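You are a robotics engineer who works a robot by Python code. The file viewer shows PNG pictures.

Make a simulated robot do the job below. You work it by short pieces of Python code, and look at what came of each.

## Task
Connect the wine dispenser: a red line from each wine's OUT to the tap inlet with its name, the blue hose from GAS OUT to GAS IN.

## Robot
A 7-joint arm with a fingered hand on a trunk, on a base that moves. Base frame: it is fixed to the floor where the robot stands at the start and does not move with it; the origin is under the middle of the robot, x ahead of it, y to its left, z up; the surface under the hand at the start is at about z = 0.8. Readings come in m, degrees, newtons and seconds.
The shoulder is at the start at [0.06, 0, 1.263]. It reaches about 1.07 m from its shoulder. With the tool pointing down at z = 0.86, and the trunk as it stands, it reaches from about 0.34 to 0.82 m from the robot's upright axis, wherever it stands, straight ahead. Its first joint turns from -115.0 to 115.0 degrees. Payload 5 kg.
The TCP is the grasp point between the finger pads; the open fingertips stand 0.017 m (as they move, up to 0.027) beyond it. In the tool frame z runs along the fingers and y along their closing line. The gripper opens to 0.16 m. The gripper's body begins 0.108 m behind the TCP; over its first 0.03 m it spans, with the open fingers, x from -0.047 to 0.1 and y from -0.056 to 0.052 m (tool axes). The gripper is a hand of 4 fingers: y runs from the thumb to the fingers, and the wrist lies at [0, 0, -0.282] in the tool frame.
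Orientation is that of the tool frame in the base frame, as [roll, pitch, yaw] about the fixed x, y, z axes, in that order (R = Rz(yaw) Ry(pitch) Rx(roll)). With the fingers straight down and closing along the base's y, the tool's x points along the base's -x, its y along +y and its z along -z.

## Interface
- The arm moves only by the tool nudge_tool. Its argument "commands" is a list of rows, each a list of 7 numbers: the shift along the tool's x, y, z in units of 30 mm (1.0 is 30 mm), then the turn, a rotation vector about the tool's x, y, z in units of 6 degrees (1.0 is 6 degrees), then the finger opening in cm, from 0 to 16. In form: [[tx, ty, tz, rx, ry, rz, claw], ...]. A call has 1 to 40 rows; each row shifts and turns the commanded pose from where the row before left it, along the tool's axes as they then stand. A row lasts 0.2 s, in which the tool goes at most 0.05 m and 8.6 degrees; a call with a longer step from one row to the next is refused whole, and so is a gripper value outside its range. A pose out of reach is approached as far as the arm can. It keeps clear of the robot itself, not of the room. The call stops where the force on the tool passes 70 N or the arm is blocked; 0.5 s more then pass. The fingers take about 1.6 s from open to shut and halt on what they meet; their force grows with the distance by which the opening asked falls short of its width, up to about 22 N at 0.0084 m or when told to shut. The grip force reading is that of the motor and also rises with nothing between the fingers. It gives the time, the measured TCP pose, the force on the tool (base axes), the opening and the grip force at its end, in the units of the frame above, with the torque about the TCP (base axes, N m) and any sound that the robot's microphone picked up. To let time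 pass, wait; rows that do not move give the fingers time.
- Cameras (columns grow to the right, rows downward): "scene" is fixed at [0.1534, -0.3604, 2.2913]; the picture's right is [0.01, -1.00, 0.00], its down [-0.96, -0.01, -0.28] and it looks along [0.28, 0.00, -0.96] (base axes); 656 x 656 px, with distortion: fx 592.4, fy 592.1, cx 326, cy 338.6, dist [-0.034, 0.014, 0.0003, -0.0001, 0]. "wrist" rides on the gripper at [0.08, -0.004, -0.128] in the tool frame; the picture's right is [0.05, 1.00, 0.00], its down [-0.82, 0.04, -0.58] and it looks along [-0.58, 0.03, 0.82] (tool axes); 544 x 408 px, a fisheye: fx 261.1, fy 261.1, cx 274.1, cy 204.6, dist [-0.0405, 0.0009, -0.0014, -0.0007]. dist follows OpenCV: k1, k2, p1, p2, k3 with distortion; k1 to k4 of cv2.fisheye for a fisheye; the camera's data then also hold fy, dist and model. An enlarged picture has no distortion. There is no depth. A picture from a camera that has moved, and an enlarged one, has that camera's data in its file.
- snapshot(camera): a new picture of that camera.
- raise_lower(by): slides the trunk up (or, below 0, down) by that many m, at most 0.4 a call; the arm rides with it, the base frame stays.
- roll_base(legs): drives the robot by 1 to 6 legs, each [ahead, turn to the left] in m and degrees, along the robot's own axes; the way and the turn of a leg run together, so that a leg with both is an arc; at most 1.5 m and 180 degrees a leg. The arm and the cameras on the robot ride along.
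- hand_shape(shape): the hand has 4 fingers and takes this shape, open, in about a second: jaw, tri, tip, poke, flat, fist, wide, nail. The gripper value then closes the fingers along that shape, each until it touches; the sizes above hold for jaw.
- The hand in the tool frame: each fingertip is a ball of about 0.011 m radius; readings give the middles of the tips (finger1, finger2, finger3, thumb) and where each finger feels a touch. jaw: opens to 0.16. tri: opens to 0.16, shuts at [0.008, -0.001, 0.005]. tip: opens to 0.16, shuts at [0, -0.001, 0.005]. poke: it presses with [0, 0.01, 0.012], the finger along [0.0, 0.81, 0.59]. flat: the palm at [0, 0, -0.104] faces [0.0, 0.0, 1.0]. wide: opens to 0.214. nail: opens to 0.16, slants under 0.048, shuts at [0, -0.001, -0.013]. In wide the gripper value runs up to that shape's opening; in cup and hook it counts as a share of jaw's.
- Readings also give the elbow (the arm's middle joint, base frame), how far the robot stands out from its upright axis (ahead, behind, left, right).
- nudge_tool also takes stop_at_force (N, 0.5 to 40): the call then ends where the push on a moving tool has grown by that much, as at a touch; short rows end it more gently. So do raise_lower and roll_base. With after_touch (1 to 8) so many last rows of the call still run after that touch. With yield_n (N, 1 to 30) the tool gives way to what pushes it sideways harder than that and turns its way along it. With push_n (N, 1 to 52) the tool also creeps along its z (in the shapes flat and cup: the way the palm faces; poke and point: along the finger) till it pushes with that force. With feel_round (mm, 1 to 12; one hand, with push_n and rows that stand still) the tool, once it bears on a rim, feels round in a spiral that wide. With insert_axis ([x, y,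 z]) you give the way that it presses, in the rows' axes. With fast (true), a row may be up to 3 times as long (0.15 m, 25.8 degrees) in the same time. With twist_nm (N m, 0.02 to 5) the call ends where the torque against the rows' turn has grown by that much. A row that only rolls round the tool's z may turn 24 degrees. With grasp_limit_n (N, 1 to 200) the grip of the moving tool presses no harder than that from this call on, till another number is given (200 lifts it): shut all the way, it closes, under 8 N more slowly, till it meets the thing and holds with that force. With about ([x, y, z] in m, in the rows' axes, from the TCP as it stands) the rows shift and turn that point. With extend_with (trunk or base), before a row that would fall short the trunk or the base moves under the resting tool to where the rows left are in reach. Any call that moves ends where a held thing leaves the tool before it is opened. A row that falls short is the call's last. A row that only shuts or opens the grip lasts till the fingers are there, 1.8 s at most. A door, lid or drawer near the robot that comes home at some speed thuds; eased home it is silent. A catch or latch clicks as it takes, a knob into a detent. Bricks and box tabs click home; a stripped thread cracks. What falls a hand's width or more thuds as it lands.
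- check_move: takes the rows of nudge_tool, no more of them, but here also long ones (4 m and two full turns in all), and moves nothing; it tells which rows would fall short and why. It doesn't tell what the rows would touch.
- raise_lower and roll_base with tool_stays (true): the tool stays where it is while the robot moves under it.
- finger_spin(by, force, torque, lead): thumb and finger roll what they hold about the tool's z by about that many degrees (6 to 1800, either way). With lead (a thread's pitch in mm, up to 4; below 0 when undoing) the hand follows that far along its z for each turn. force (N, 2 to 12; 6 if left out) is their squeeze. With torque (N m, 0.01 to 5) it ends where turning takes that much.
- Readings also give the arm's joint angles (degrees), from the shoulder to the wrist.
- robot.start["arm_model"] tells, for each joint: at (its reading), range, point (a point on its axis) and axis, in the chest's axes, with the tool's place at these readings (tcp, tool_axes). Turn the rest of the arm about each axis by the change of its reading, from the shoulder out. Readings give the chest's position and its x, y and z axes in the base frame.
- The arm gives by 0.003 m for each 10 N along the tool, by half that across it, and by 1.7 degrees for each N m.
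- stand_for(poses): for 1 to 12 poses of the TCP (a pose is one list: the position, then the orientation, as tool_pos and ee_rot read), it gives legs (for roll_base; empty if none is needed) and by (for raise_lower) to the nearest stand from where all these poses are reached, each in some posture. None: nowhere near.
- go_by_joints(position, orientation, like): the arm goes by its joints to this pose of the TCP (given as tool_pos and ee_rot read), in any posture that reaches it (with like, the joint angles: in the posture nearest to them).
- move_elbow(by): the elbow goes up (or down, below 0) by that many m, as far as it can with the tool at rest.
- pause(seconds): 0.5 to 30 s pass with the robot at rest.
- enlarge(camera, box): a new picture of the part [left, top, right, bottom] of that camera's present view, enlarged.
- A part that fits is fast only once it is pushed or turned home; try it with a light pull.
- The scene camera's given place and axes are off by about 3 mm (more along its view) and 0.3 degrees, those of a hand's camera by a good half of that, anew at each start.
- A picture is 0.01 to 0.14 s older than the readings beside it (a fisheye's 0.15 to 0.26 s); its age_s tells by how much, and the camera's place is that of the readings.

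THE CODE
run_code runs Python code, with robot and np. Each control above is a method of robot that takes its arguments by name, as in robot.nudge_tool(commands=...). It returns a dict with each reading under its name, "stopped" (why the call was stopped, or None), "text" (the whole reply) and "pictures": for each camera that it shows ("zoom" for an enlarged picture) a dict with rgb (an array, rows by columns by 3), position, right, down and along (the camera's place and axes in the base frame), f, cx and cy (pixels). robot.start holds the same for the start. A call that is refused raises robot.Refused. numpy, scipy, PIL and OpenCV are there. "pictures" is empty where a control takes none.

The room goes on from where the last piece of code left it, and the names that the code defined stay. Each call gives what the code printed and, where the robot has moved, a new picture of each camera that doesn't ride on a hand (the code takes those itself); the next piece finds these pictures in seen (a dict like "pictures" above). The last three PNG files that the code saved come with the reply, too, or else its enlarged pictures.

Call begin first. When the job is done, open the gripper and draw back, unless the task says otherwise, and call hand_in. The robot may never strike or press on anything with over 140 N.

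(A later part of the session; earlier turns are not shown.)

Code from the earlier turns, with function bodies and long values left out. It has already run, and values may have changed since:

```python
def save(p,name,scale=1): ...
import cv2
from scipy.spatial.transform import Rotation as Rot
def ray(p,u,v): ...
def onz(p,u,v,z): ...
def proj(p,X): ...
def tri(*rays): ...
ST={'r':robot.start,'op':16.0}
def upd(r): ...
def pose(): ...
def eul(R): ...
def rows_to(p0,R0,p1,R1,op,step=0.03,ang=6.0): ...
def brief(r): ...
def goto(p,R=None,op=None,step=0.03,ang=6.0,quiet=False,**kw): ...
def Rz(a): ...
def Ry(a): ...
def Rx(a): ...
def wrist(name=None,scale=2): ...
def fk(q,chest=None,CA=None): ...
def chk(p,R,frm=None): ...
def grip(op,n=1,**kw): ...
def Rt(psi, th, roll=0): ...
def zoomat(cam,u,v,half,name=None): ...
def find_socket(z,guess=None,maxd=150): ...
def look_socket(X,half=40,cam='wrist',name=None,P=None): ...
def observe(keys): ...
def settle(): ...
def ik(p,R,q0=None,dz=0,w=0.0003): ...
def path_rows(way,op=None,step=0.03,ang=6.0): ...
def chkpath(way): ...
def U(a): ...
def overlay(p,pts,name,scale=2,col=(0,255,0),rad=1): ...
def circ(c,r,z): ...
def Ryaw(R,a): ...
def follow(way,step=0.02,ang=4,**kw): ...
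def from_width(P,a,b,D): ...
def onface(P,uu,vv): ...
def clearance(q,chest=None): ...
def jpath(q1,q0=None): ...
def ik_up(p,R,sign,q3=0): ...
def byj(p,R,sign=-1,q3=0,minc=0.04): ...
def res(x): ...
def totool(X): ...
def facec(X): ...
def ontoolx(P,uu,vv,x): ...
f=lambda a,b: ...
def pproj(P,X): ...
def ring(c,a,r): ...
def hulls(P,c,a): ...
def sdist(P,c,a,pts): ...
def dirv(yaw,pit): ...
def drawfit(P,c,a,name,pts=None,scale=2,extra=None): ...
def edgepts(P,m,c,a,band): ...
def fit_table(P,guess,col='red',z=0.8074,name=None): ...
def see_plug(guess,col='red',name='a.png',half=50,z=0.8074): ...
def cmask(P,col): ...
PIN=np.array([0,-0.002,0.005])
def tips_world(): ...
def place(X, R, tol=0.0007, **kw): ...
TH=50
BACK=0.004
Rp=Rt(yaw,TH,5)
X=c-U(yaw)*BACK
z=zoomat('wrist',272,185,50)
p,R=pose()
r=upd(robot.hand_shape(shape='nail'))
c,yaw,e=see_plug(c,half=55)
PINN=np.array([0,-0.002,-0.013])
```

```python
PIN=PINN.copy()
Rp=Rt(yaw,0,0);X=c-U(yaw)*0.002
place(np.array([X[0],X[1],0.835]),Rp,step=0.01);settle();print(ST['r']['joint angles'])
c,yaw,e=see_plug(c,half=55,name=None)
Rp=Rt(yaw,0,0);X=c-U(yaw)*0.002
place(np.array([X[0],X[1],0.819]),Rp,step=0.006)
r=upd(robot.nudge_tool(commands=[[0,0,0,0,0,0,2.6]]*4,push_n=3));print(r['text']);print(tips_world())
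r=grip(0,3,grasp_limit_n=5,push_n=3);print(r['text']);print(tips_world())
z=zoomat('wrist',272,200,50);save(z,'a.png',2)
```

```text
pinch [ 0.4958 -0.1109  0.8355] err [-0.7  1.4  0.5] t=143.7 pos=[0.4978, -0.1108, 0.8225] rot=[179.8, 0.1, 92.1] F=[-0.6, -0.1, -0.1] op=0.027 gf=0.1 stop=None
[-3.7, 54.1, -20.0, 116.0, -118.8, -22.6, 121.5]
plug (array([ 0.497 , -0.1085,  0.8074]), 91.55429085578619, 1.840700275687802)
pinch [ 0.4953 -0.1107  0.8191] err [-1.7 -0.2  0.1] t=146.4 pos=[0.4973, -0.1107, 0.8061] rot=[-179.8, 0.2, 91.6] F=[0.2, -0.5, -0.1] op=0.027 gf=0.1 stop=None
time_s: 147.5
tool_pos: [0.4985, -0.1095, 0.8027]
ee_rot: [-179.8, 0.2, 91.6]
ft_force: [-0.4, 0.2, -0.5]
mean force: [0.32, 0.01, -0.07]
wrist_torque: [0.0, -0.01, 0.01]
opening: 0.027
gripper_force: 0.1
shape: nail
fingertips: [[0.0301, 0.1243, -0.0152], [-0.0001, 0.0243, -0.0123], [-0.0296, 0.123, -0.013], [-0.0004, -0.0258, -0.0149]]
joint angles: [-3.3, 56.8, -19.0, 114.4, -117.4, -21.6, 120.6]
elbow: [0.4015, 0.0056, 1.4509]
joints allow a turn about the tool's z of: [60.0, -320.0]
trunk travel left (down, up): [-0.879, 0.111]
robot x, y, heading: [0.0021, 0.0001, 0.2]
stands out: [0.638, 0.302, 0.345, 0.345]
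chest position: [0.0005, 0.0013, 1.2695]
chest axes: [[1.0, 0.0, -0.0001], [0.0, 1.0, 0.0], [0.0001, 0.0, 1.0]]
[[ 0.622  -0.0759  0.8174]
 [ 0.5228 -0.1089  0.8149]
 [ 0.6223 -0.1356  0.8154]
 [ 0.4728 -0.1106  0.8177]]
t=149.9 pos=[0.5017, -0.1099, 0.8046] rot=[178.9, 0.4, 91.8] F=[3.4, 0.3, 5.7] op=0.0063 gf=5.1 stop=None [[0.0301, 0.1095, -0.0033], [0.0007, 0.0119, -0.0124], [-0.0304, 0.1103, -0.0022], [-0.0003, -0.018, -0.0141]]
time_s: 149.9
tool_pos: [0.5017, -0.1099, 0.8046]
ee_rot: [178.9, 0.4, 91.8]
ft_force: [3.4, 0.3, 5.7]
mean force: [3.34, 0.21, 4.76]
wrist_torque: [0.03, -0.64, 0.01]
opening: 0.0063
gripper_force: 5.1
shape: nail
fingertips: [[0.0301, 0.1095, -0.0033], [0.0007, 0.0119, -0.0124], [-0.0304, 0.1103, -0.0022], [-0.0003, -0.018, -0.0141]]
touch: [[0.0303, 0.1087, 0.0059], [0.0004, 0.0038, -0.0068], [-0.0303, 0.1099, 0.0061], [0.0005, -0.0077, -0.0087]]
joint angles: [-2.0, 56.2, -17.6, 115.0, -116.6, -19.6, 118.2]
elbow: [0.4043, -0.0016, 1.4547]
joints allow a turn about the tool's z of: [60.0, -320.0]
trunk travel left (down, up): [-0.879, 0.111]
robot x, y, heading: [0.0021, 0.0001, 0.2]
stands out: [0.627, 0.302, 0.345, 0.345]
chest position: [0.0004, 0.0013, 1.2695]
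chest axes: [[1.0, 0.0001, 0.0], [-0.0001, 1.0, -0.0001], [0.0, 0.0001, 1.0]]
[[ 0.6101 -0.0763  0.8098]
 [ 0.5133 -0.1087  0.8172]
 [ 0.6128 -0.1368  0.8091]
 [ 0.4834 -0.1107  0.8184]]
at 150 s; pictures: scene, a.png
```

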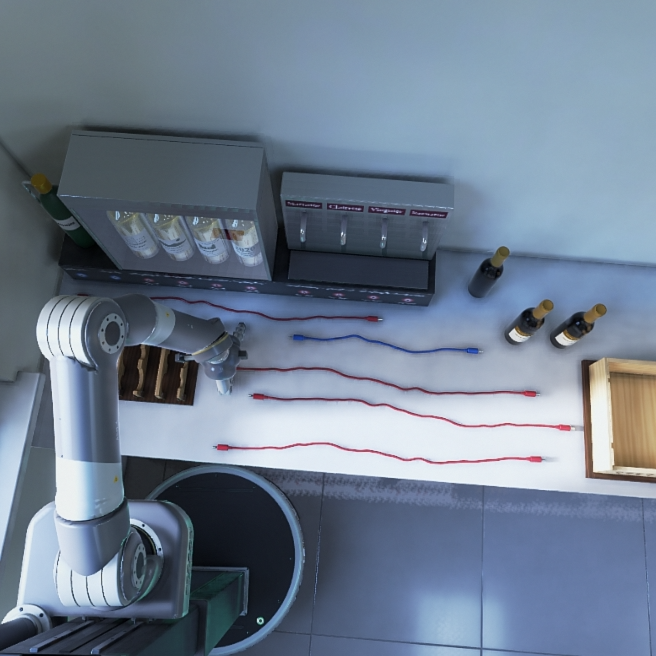

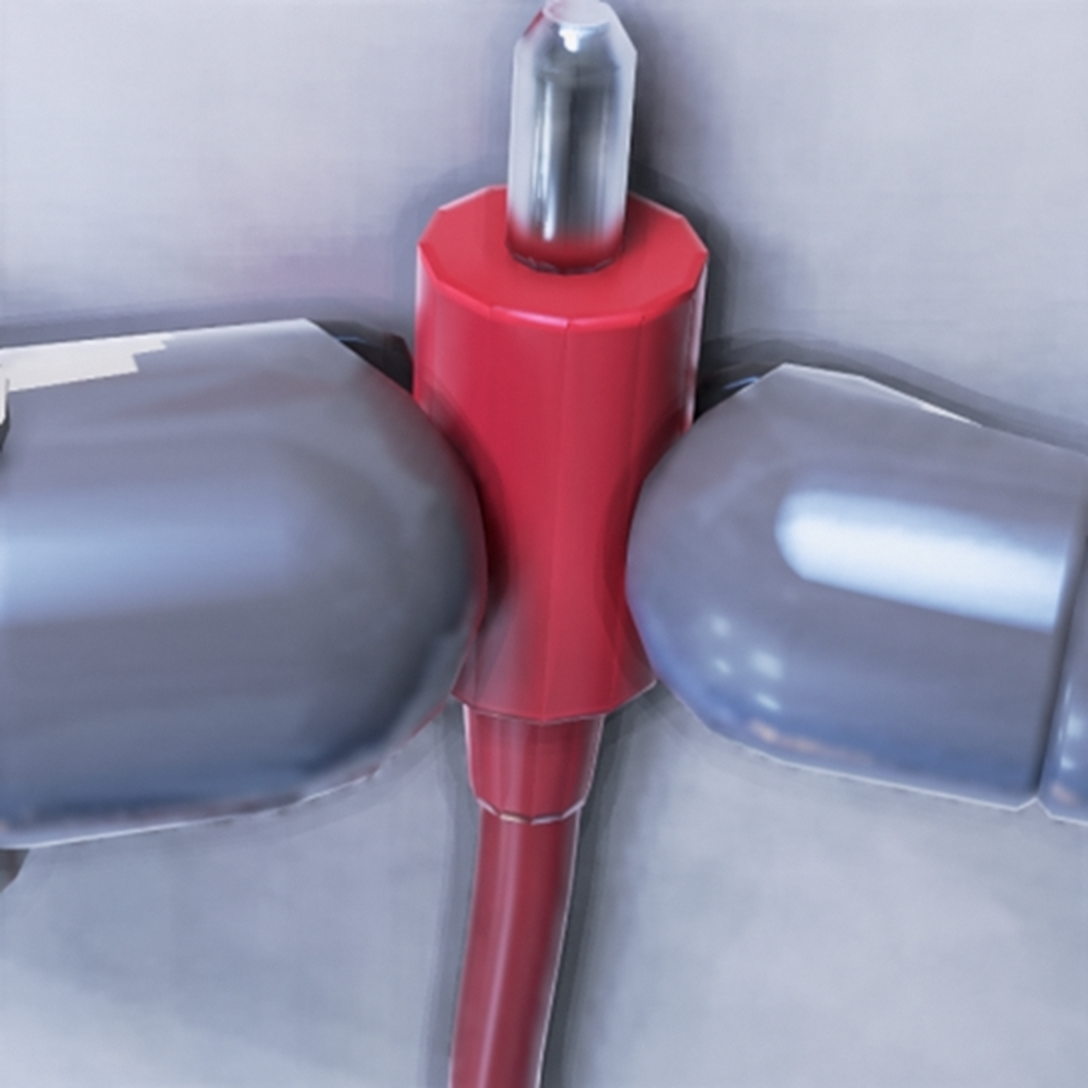

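```python
grip(2.6,grasp_limit_n=200)
p,R=pose();goto(p+[0,0,0.04],R,step=0.01)
for o in (1.5,1.1,0.7,0.3,0.0): grip(o,2)
z=zoomat('wrist',272,200,50);save(z,'a.png',2)
grip(2.6)
```

```text
t=152.9 pos=[0.5038, -0.111, 0.805] rot=[177.9, 0.2, 91.7] F=[-0.2, -0.1, -0.1] op=0.0255 gf=0.0 stop=None [[0.0303, 0.1227, -0.0132], [0.0002, 0.023, -0.011], [-0.0301, 0.1241, -0.0148], [-0.0008, -0.0258, -0.0134]]
t=154.2 pos=[0.499, -0.1112, 0.8413] rot=[-179.8, 0.2, 91.7] F=[-0.5, -0.1, -0.6] op=0.0255 gf=0.1 stop=None
t=155.5 pos=[0.4991, -0.1112, 0.8411] rot=[-179.8, 0.2, 91.8] F=[0.4, -0.5, 0.1] op=0.015 gf=0.0 stop=None [[0.0304, 0.1251, -0.0146], [-0.0003, 0.0184, -0.0123], [-0.0296, 0.1226, -0.012], [-0.0004, -0.0207, -0.0141]]
t=156.3 pos=[0.4991, -0.1112, 0.8411] rot=[-179.8, 0.2, 91.8] F=[-0.1, -0.6, -0.3] op=0.0108 gf=0.0 stop=None [[0.0303, 0.1246, -0.0139], [-0.0004, 0.0151, -0.0115], [-0.0299, 0.124, -0.014], [0.0005, -0.0178, -0.0137]]
t=157.2 pos=[0.4991, -0.1112, 0.8411] rot=[-179.8, 0.2, 91.8] F=[0.1, 0.5, 0.9] op=0.0067 gf=0.1 stop=None [[0.0306, 0.1233, -0.0129], [0.0001, 0.0141, -0.0124], [-0.03, 0.123, -0.0124], [-0.0003, -0.0161, -0.0146]]
t=158.3 pos=[0.4991, -0.1112, 0.8411] rot=[-179.8, 0.2, 91.8] F=[-0.6, -0.3, 0.9] op=0.0001 gf=22.0 stop=None [[0.0296, 0.1142, -0.0068], [0.0005, 0.0068, -0.0137], [-0.0298, 0.111, -0.0027], [0.0006, -0.0107, -0.0145]]
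t=159.2 pos=[0.4991, -0.1112, 0.8411] rot=[-179.8, 0.2, 91.8] F=[0.7, -0.2, 0.4] op=0.0001 gf=22.1 stop=None [[0.0298, 0.0965, 0.0046], [0.0005, 0.0068, -0.0137], [-0.0297, 0.1046, 0.0001], [0.0006, -0.0107, -0.0145]]
t=160.4 pos=[0.4991, -0.1112, 0.8411] rot=[-179.8, 0.2, 91.8] F=[-0.8, 0.1, 0.2] op=0.0255 gf=0.0 stop=None [[0.0302, 0.1253, -0.0151], [-0.0002, 0.0225, -0.0118], [-0.0301, 0.1231, -0.0137], [0.0, -0.0259, -0.0137]]
at 160 s; pictures: scene, a.png
```

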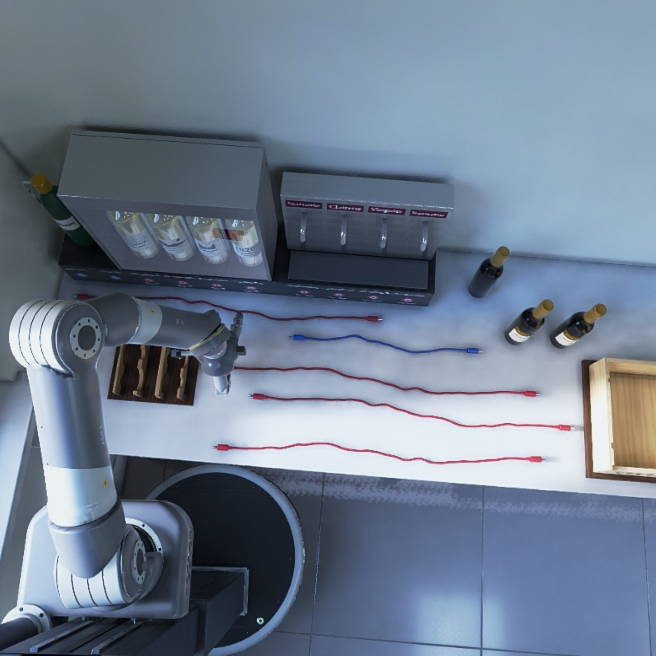

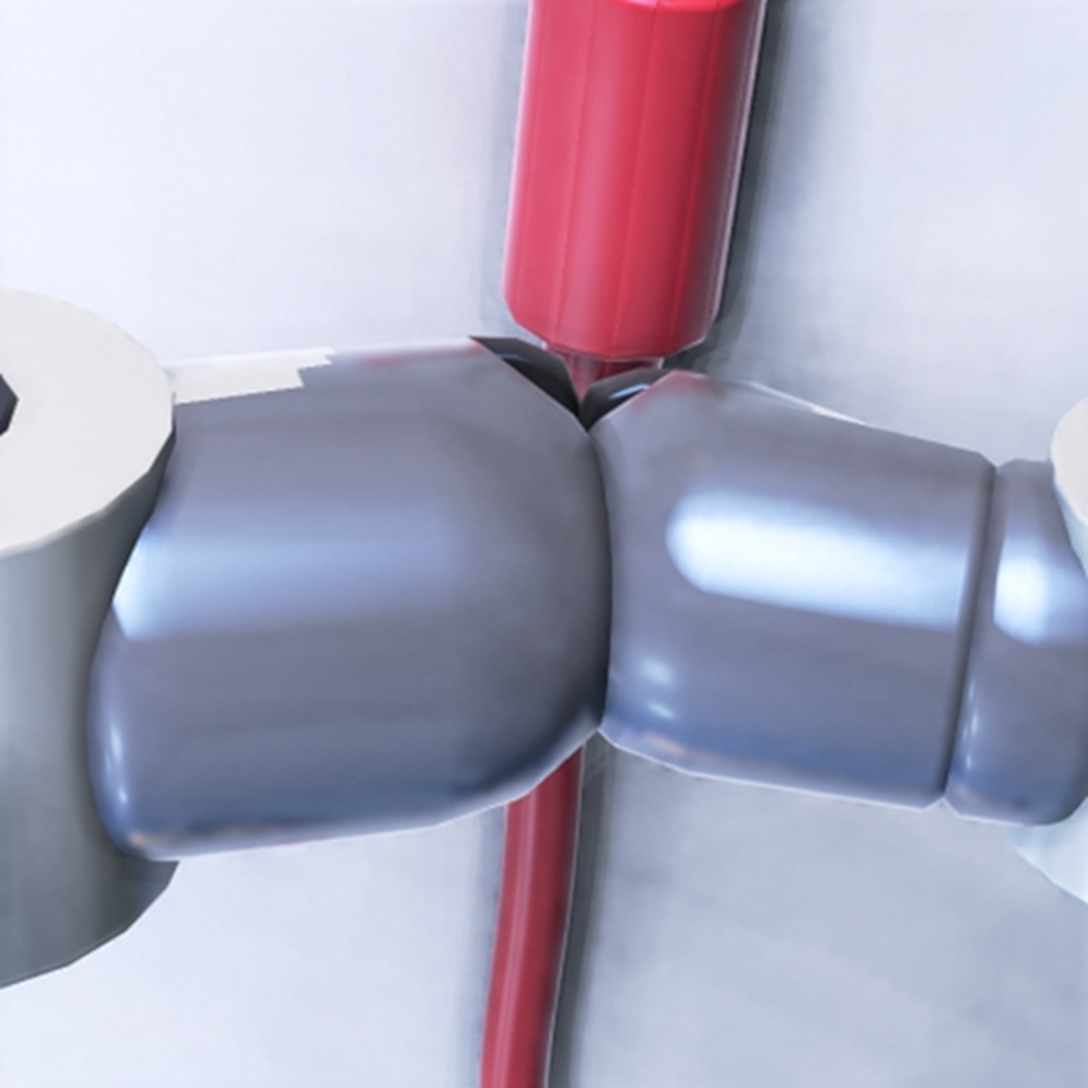

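```python
def show():
    r=ST['r'];print('  tips',tips_world().round(4).tolist(),'\n  touch',r.get('touch'),'F',r.get('mean force',r['ft_force']),'T',r['wrist_torque'],'op',r['opening'],'gf',r['gripper_force'])
p,R=pose();goto(p+[0,0,0.02],R)
r=upd(robot.hand_shape(shape='tip'));ST['op']=16;grip(2.6)
PIN=np.array([0,-0.002,0.005])
place(np.array([c[0],c[1]-0.004,0.835]),Rt(yaw,55,5),step=0.01);settle();print(ST['r']['joint angles'])
c,yaw,e=see_plug(c,half=55,name=None)
Rp=Rt(yaw,55,5);X=c-U(yaw)*0.003
place(np.array([X[0],X[1],0.818]),Rp,step=0.006)
p,R=pose();goto(p-[0,0,0.004],R,step=0.002);settle();show()
```

```text
t=161.1 pos=[0.4998, -0.1102, 0.8607] rot=[-179.9, 0.2, 91.7] F=[0.0, 0.1, 0.7] op=0.0256 gf=0.2 stop=None
t=164.9 pos=[0.4996, -0.1101, 0.8606] rot=[-179.8, 0.2, 91.8] F=[0.1, 0.1, 0.1] op=0.0253 gf=0.0 stop=None [[0.0295, 0.1223, -0.0113], [0.0002, 0.0177, 0.0035], [-0.0303, 0.1205, -0.0106], [-0.0007, -0.0242, 0.0031]]
pinch [ 0.4965 -0.1133  0.8349] err [-0.5 -0.8 -0.1] t=168.4 pos=[0.4984, -0.1173, 0.8379] rot=[171.5, -54.5, 98.6] F=[-0.5, -0.3, -0.3] op=0.0262 gf=0.0 stop=None
[36.5, 71.4, -3.0, 88.3, -108.5, -82.9, 123.5]
plug (array([ 0.5027, -0.1074,  0.8074]), 89.01433241839926, 1.4211479541720053)
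pinch [ 0.5032 -0.1114  0.8187] err [ 0.6 -1.   0.7] t=171.2 pos=[0.5049, -0.1155, 0.8217] rot=[171.6, -54.5, 95.9] F=[-0.4, -1.3, 0.2] op=0.0262 gf=0.0 stop=None
t=171.7 pos=[0.5037, -0.1153, 0.8181] rot=[171.8, -54.5, 96.0] F=[-1.2, -1.5, 6.5] op=0.0263 gf=0.1 stop=None
  tips [[0.6242, -0.1119, 0.8607], [0.527, -0.1103, 0.8164], [0.6286, -0.1468, 0.812], [0.4784, -0.1111, 0.8136]] 
  touch [None, None, None, [-0.0065, -0.0287, 0.0197]] F [-0.56, -0.35, 5.6] T [0.06, 0.21, 0.03] op 0.0263 gf 0.0
at 172 s; pictures: scene, 263_zoom.png
```

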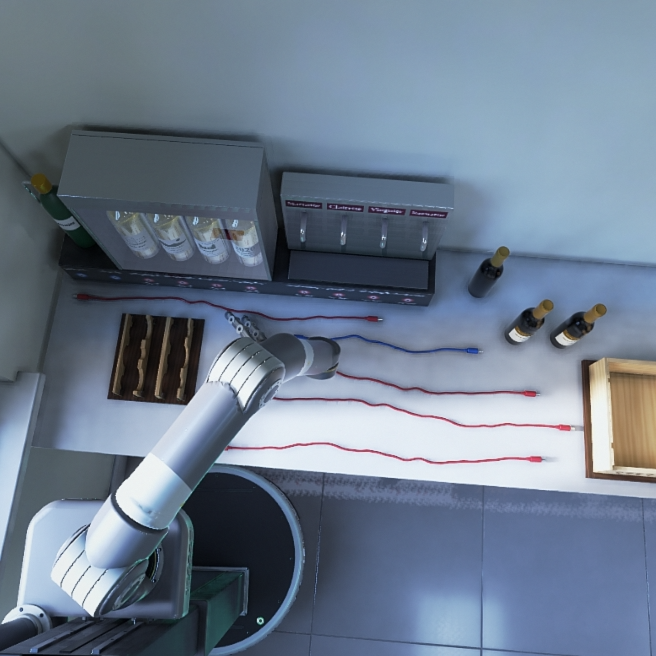

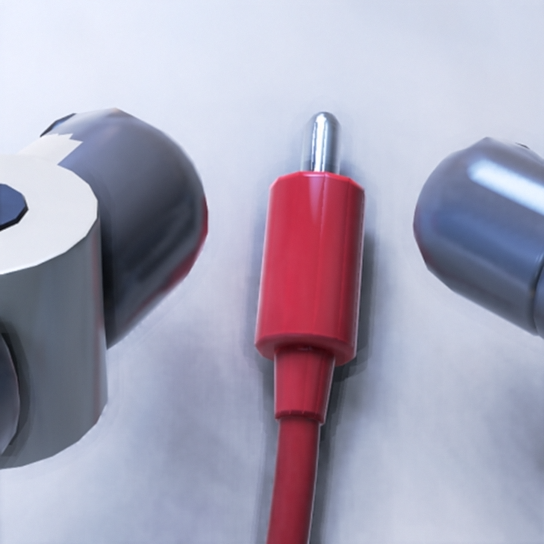

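```python
for o in (1.8,1.3,0.95):
    ST['op']=o;r=upd(robot.nudge_tool(commands=[[0,0,0,0,0,0,o]]*2));print(o,brief(r));show()
z=zoomat('wrist',272,185,50);save(z,'a.png',2)
p,R=pose();goto(p+[0,0,0.02],R,step=0.004);settle();show()
z=zoomat('wrist',272,185,50);save(z,'b.png',2)
```

```text
1.8 t=173.5 pos=[0.5054, -0.1157, 0.8192] rot=[170.4, -54.3, 96.9] F=[1.7, -0.8, 4.0] op=0.0169 gf=0.1 stop=None
  tips [[0.607, -0.1001, 0.8537], [0.5203, -0.112, 0.8172], [0.6194, -0.1403, 0.8091], [0.4868, -0.1135, 0.8147]] 
  touch [None, None, [-0.0371, 0.1116, -0.0013], [-0.0075, -0.0213, 0.0176]] F [-0.07, -0.79, 4.7] T [-0.12, -0.48, -0.05] op 0.0169 gf 0.1
1.3 t=174.4 pos=[0.5051, -0.1136, 0.8179] rot=[171.6, -54.6, 96.1] F=[0.6, -0.6, 1.9] op=0.0136 gf=0.1 stop=None
  tips [[0.6253, -0.1104, 0.8608], [0.5238, -0.1088, 0.8162], [0.6297, -0.1451, 0.8125], [0.4874, -0.1106, 0.8146]] 
  touch [None, None, None, [-0.0071, -0.0194, 0.0178]] F [0.19, -0.17, 3.06] T [0.06, 0.05, -0.02] op 0.0136 gf 0.1
0.95 t=175.6 pos=[0.505, -0.1154, 0.8193] rot=[170.4, -54.2, 96.9] F=[1.5, -1.5, 3.8] op=0.0102 gf=4.1 stop=None
  tips [[0.6091, -0.1014, 0.8545], [0.5197, -0.1109, 0.8174], [0.6209, -0.1398, 0.8092], [0.4891, -0.1131, 0.8165]] 
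  touch [None, [-0.0031, 0.0064, 0.0086], [-0.0364, 0.1148, -0.0008], [-0.0053, -0.0077, 0.0081]] F [0.83, -0.67, 3.47] T [-0.06, -0.44, -0.05] op 0.0102 gf 4.1
t=177.2 pos=[0.5036, -0.1153, 0.8347] rot=[171.7, -54.6, 96.1] F=[-0.5, 0.2, 0.2] op=0.0092 gf=0.1 stop=stopped in row 5: the held thing left the tool; the commanded pose is now the measured one
  tips [[0.6256, -0.1113, 0.8781], [0.518, -0.1106, 0.833], [0.6272, -0.1447, 0.8277], [0.4867, -0.1116, 0.8305]] 
  touch None F [-0.04, 0.37, 0.24] T [-0.01, 0.01, 0.02] op 0.0093 gf 0.0
at 178 s; pictures: scene, a.png, b.png
```

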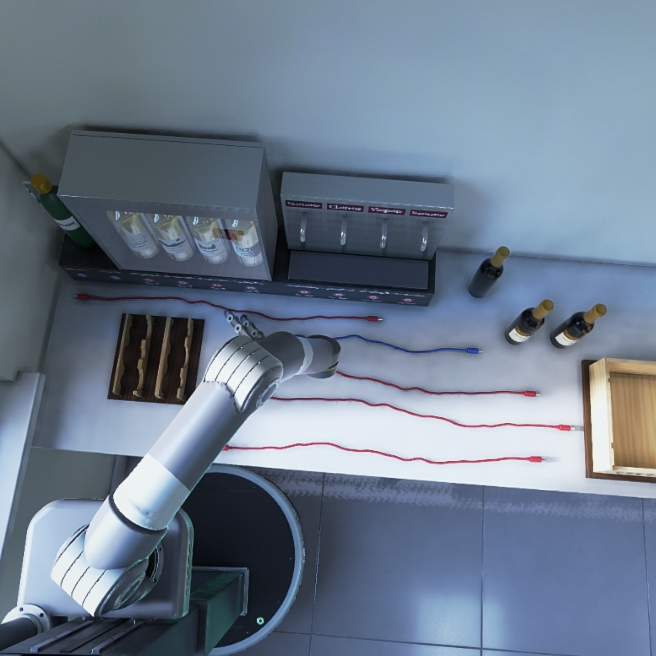

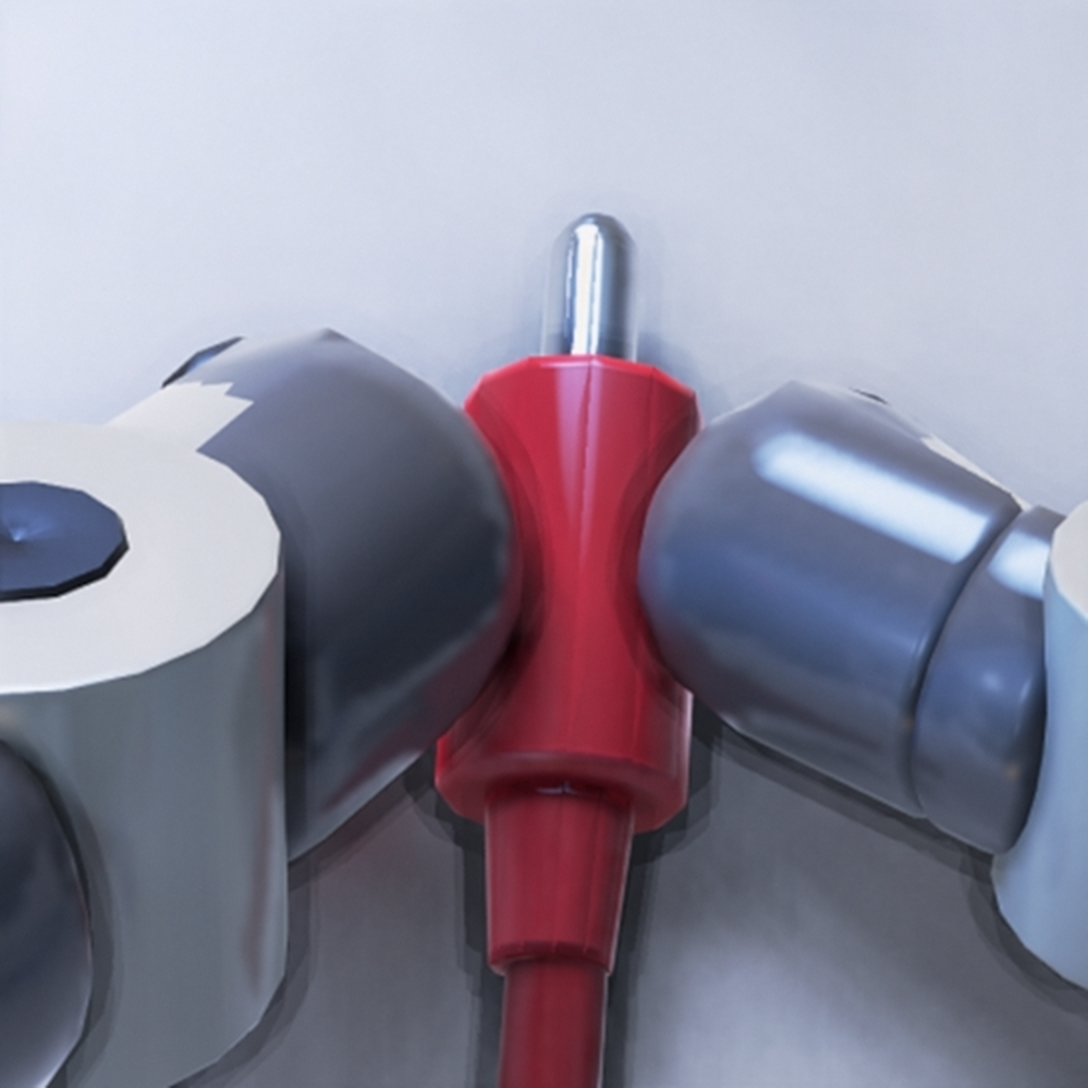

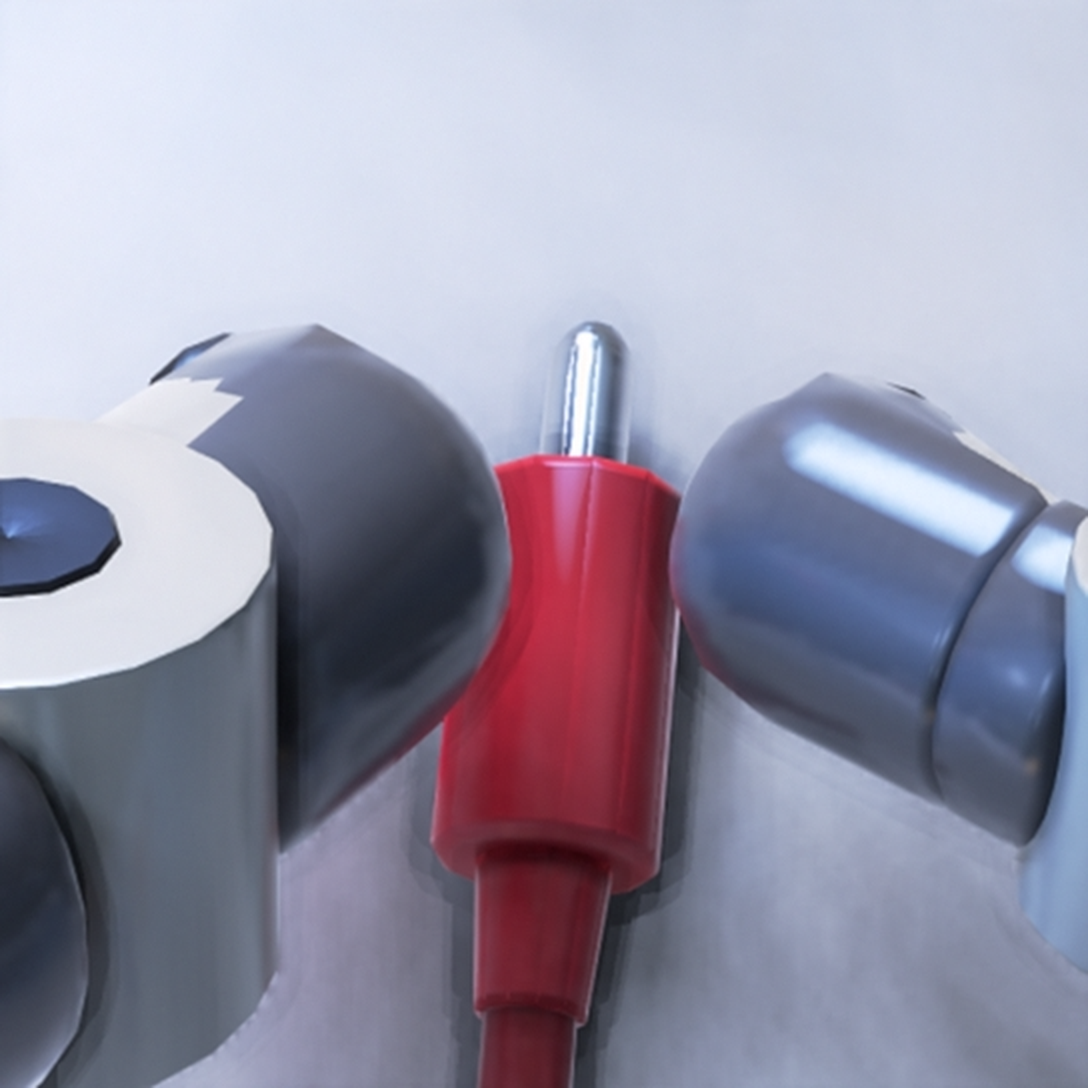

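```python
grip(2.4)
place(np.array([c[0],c[1]-0.004,0.832]),Rt(yaw,25,1),step=0.01);settle();print(ST['r']['joint angles'])
c,yaw,e=see_plug(c,half=55,name=None)
Rp=Rt(yaw,25,1);X=c-U(yaw)*0.001
place(np.array([X[0],X[1],0.818]),Rp,step=0.006)
p,R=pose();goto(p-[0,0,0.005],R,step=0.002);settle();show()
r=grip(0,2,grasp_limit_n=8);show()
z=zoomat('wrist',272,185,50);save(z,'a.png',2)
```

```text
t=178.4 pos=[0.5036, -0.1152, 0.8347] rot=[171.7, -54.6, 96.1] F=[0.2, -0.3, -0.5] op=0.0237 gf=0.1 stop=None [[0.0301, 0.1251, -0.0145], [0.0004, 0.0227, 0.0067], [-0.0299, 0.1224, -0.0125], [0.0, -0.0244, 0.0044]]
pinch [ 0.5016 -0.113   0.8313] err [-1.1 -1.6 -0.7] t=181.3 pos=[0.5035, -0.1151, 0.8359] rot=[179.1, -25.0, 89.4] F=[0.3, -0.5, -0.4] op=0.0239 gf=0.0 stop=None
[15.8, 56.9, -14.4, 107.1, -110.0, -50.5, 118.2]
plug (array([ 0.5064, -0.1098,  0.8074]), 86.08918922864328, 1.558077593227134)
pinch [ 0.5069 -0.1114  0.8179] err [ 0.6 -0.5 -0.1] t=183.5 pos=[0.5087, -0.1136, 0.8225] rot=[178.7, -25.1, 86.6] F=[-0.2, -0.4, 0.0] op=0.0239 gf=0.0 stop=None
t=184.5 pos=[0.5069, -0.1132, 0.82] rot=[179.1, -25.0, 86.8] F=[0.0, 0.6, 8.7] op=0.0244 gf=0.0 stop=None
  tips [[0.6326, -0.1005, 0.848], [0.5297, -0.1116, 0.8147], [0.6268, -0.1537, 0.8207], [0.4828, -0.11, 0.8157]] 
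  touch [None, None, None, [-0.0075, -0.0272, 0.0188]] F [-1.23, 0.42, 9.16] T [0.05, 0.26, -0.03] op 0.0229 gf 0.1
t=186.5 pos=[0.5061, -0.1135, 0.8197] rot=[179.3, -25.0, 86.7] F=[-3.2, 0.5, 10.6] op=0.0058 gf=4.9 stop=None [[0.0304, 0.117, -0.0078], [0.0002, 0.0132, 0.0063], [-0.0303, 0.1166, -0.008], [0.0004, -0.0176, 0.0041]]
  tips [[0.6242, -0.0966, 0.8409], [0.5195, -0.1115, 0.8142], [0.6206, -0.1516, 0.8154], [0.4887, -0.1103, 0.816]] 
  touch [None, [-0.0022, 0.0036, 0.0104], None, [-0.0061, -0.0164, 0.0165]] F [-3.21, 0.35, 10.29] T [0.05, 0.31, 0.01] op 0.0058 gf 4.9
at 187 s; pictures: scene, a.png
```

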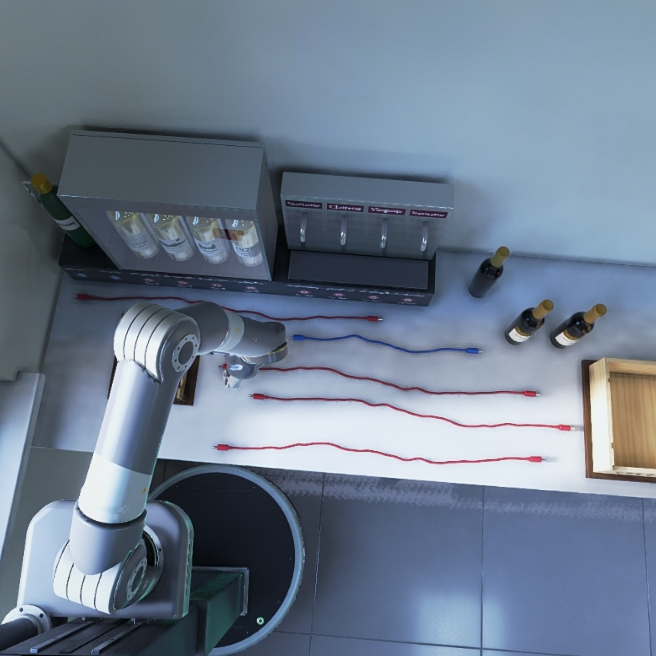

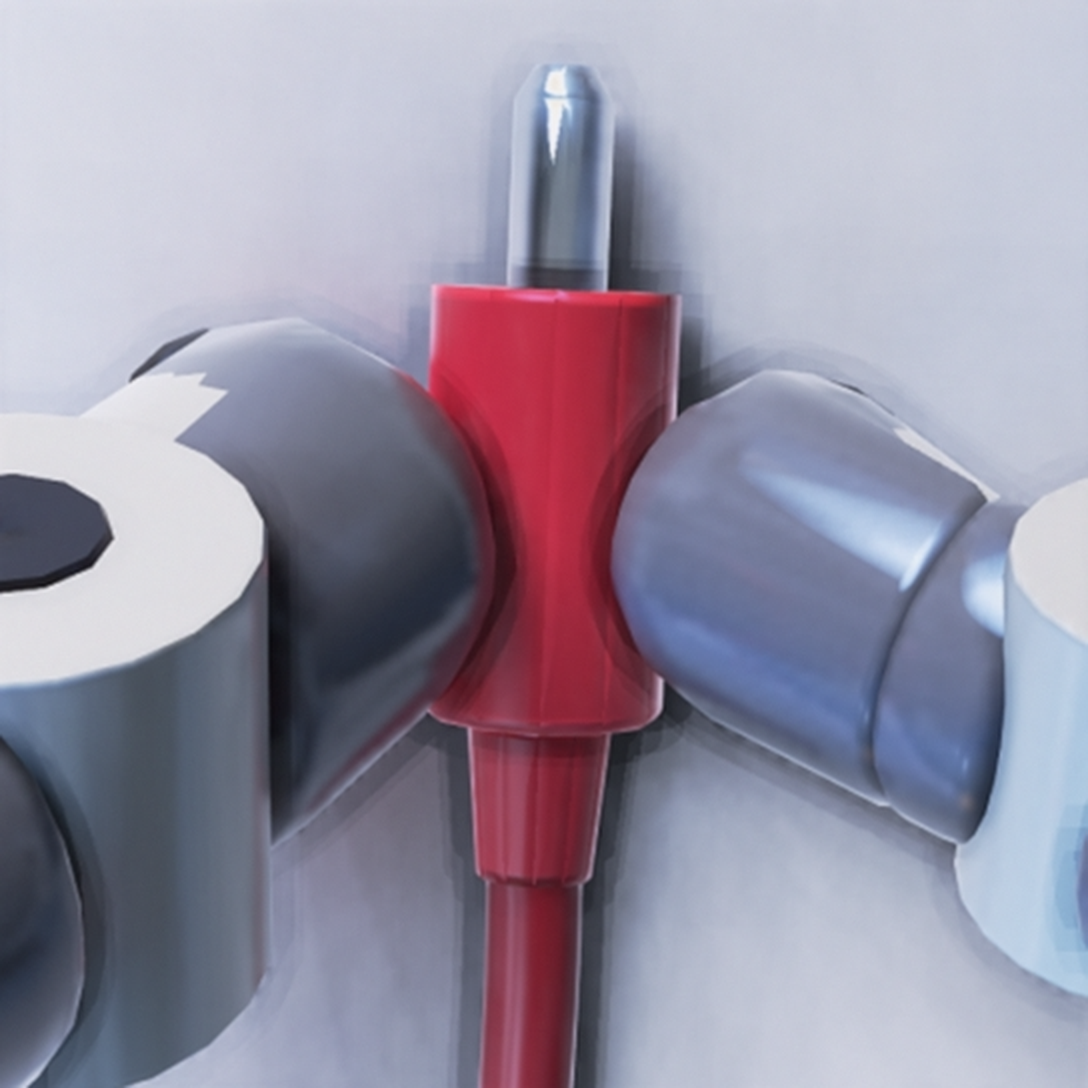

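```python
p,R=pose();goto(p+[0,0,0.012],R,step=0.003);settle();show()
z=zoomat('wrist',272,185,50);save(z,'a.png',2)
r=upd(robot.pause(seconds=3));show()
z=zoomat('wrist',272,185,50);save(z,'b.png',2)
```

```text
t=187.7 pos=[0.5078, -0.1133, 0.831] rot=[178.6, -24.9, 86.8] F=[0.8, 1.4, -0.9] op=0.0058 gf=3.6 stop=None
  tips [[0.6179, -0.0943, 0.8475], [0.5199, -0.1105, 0.8257], [0.6123, -0.1487, 0.8219], [0.4904, -0.1102, 0.8269]] 
  touch [None, [-0.0016, 0.0035, 0.0105], None, [-0.0026, -0.0084, 0.0089]] F [0.13, 0.0, -0.36] T [-0.02, -0.02, 0.0] op 0.0059 gf 3.7
  tips [[0.6179, -0.094, 0.8471], [0.5199, -0.1105, 0.8256], [0.6124, -0.1485, 0.8217], [0.4904, -0.1102, 0.8268]] 
  touch [None, [-0.0014, 0.0039, 0.0101], None, [-0.0022, -0.0084, 0.0083]] F [-0.08, -0.01, -0.22] T [0.04, 0.0, -0.01] op 0.0059 gf 3.5
at 191 s; pictures: scene, a.png, b.png
```

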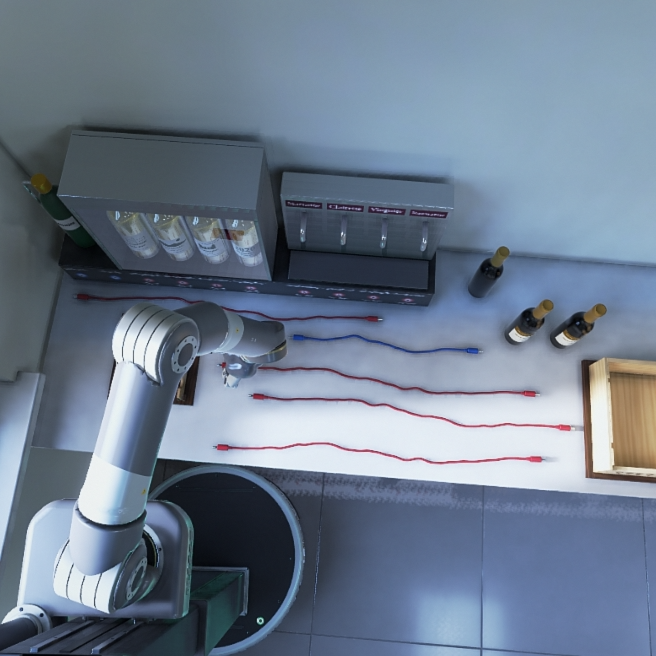

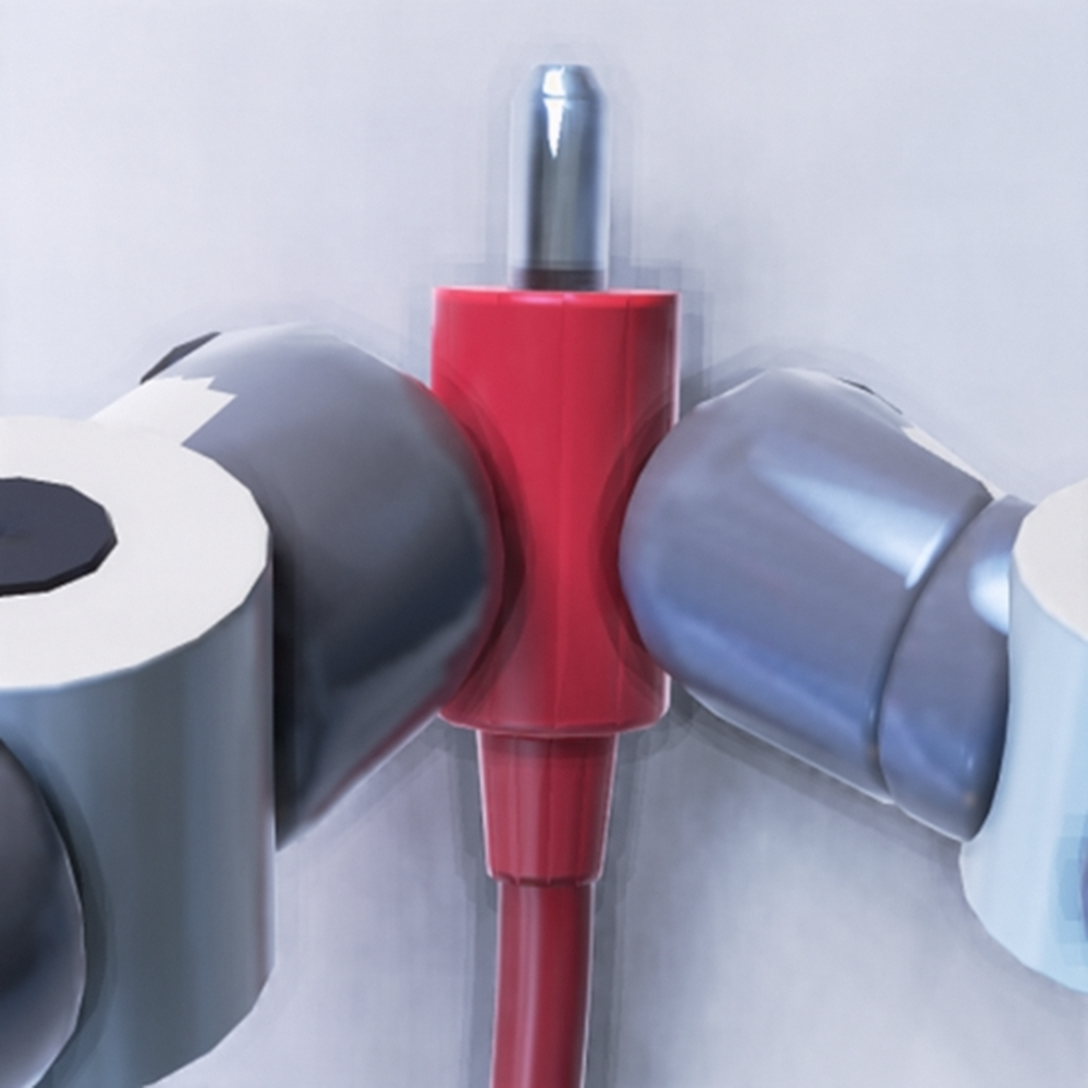

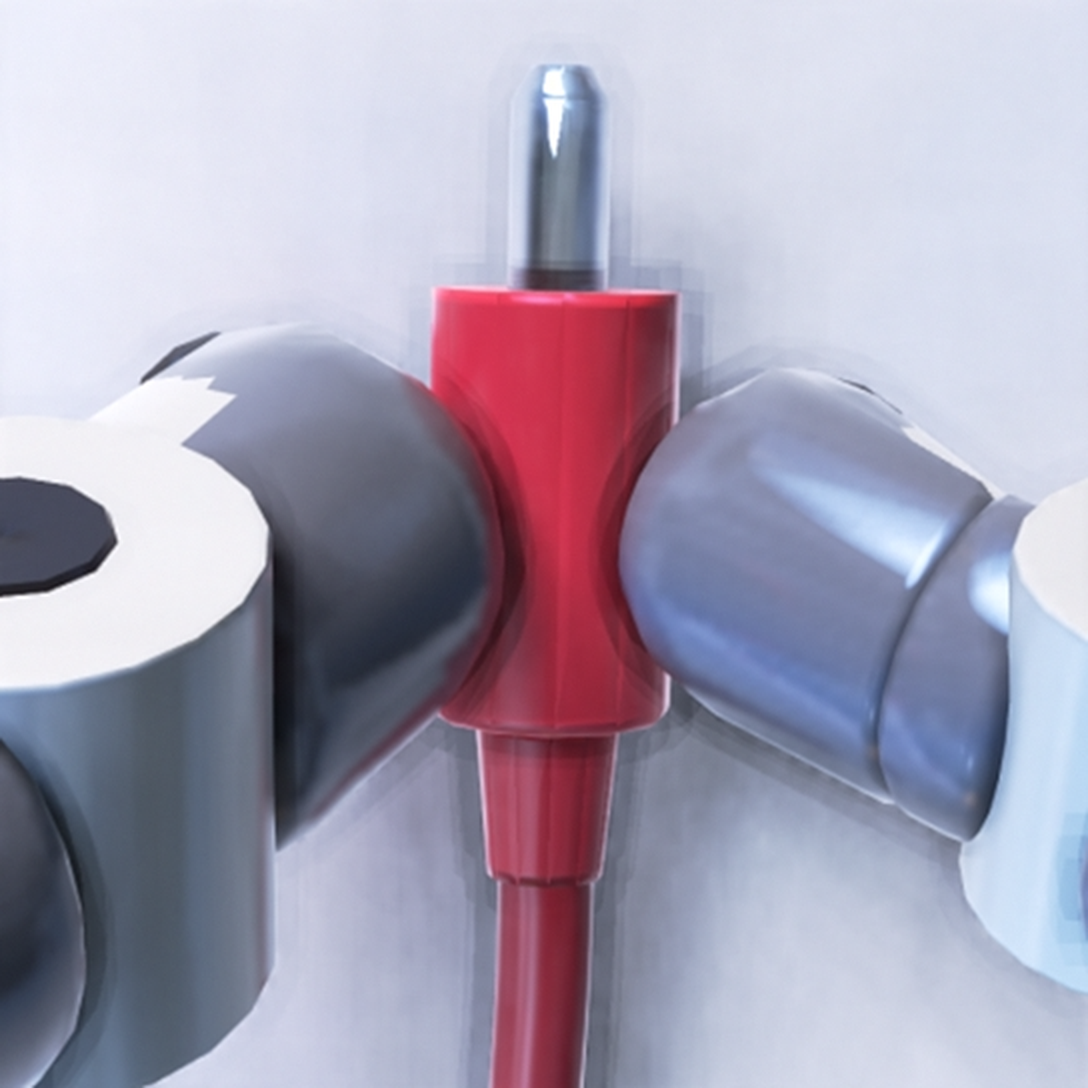

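```python
def pinch_pos():
    p,R=pose();t=np.array(ST['r']['fingertips']);return p+R@PIN
def about(X,R1,ang=3,step=0.01,**kw):
    # move so that the pinch point goes straight to X while the hand turns to R1
    p0,R0=pose();X0=p0+R0@PIN;rv=Rot.from_matrix(R0.T@R1).as_rotvec()
    n=int(max(1,np.ceil(np.degrees(np.linalg.norm(rv))/ang),np.ceil(np.linalg.norm(X-X0)/step)))
    way=[]
    for i in range(1,n+1):
        Ri=R0@Rot.from_rotvec(rv*i/n).as_matrix();way.append((X0+(X-X0)*i/n-Ri@PIN,Ri))
    return follow(way,step=0.05,ang=8.5,**kw)
X=pinch_pos();print(X)
about(X,Rt(yaw,25,10));X[2]=0.8195
about(X,Rt(yaw,25,10),step=0.003);show()
about(X,Rt(yaw,42,10));show()
z=zoomat('wrist',272,185,50);save(z,'a.png',2)
about(X,Rt(yaw,58,11));settle();show()
z=zoomat('wrist',272,185,50);save(z,'b.png',2)
```

```text
[ 0.506  -0.1112  0.8261]
t=192.5 pos=[0.5058, -0.1131, 0.8303] rot=[168.9, -24.8, 90.8] F=[-0.3, -0.3, -0.1] op=0.0055 gf=3.4 stop=None [23.6, 55.3, -7.4, 113.6, -98.6, -41.0, 97.0]
t=193.4 pos=[0.5075, -0.1133, 0.8254] rot=[169.0, -24.9, 90.5] F=[0.2, -0.1, -0.6] op=0.0055 gf=3.6 stop=None [23.6, 56.1, -7.2, 113.1, -98.3, -40.8, 96.7]
  tips [[0.6138, -0.0949, 0.8587], [0.5196, -0.1123, 0.8217], [0.6127, -0.1492, 0.8334], [0.491, -0.11, 0.8189]] 
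  touch [None, [-0.0024, 0.004, 0.0099], None, [-0.002, -0.0079, 0.0085]] F [0.2, -0.1, -0.6] T [0.02, -0.01, 0.0] op 0.0055 gf 3.6
t=195.1 pos=[0.5052, -0.1159, 0.8228] rot=[166.8, -41.2, 94.8] F=[-0.7, 0.5, -0.1] op=0.0042 gf=4.1 stop=None [32.7, 64.3, -5.0, 101.9, -102.7, -61.8, 106.4]
  tips [[0.61, -0.1023, 0.8627], [0.514, -0.1135, 0.82], [0.6121, -0.1472, 0.8232], [0.4906, -0.1116, 0.8179]] 
  touch [None, [-0.0036, 0.0015, 0.0103], None, [-0.0049, -0.0074, 0.0096]] F [-0.7, 0.5, -0.1] T [-0.01, 0.0, 0.02] op 0.0042 gf 4.1
t=196.7 pos=[0.509, -0.1143, 0.8224] rot=[159.9, -55.9, 103.2] F=[-0.7, -0.9, 3.3] op=0.0001 gf=5.2 stop=None [40.4, 74.3, -0.5, 88.8, -104.0, -80.6, 115.4]
  tips [[0.6116, -0.1066, 0.8692], [0.5171, -0.111, 0.8215], [0.6177, -0.1393, 0.8194], [0.4968, -0.1105, 0.8183]] 
  touch [None, [-0.0038, 0.0003, 0.0089], None, [-0.0042, -0.0058, 0.0068]] F [-1.07, -0.79, 3.12] T [-0.01, 0.02, 0.01] op 0.0001 gf 4.6
at 197 s; pictures: scene, a.png, b.png
```

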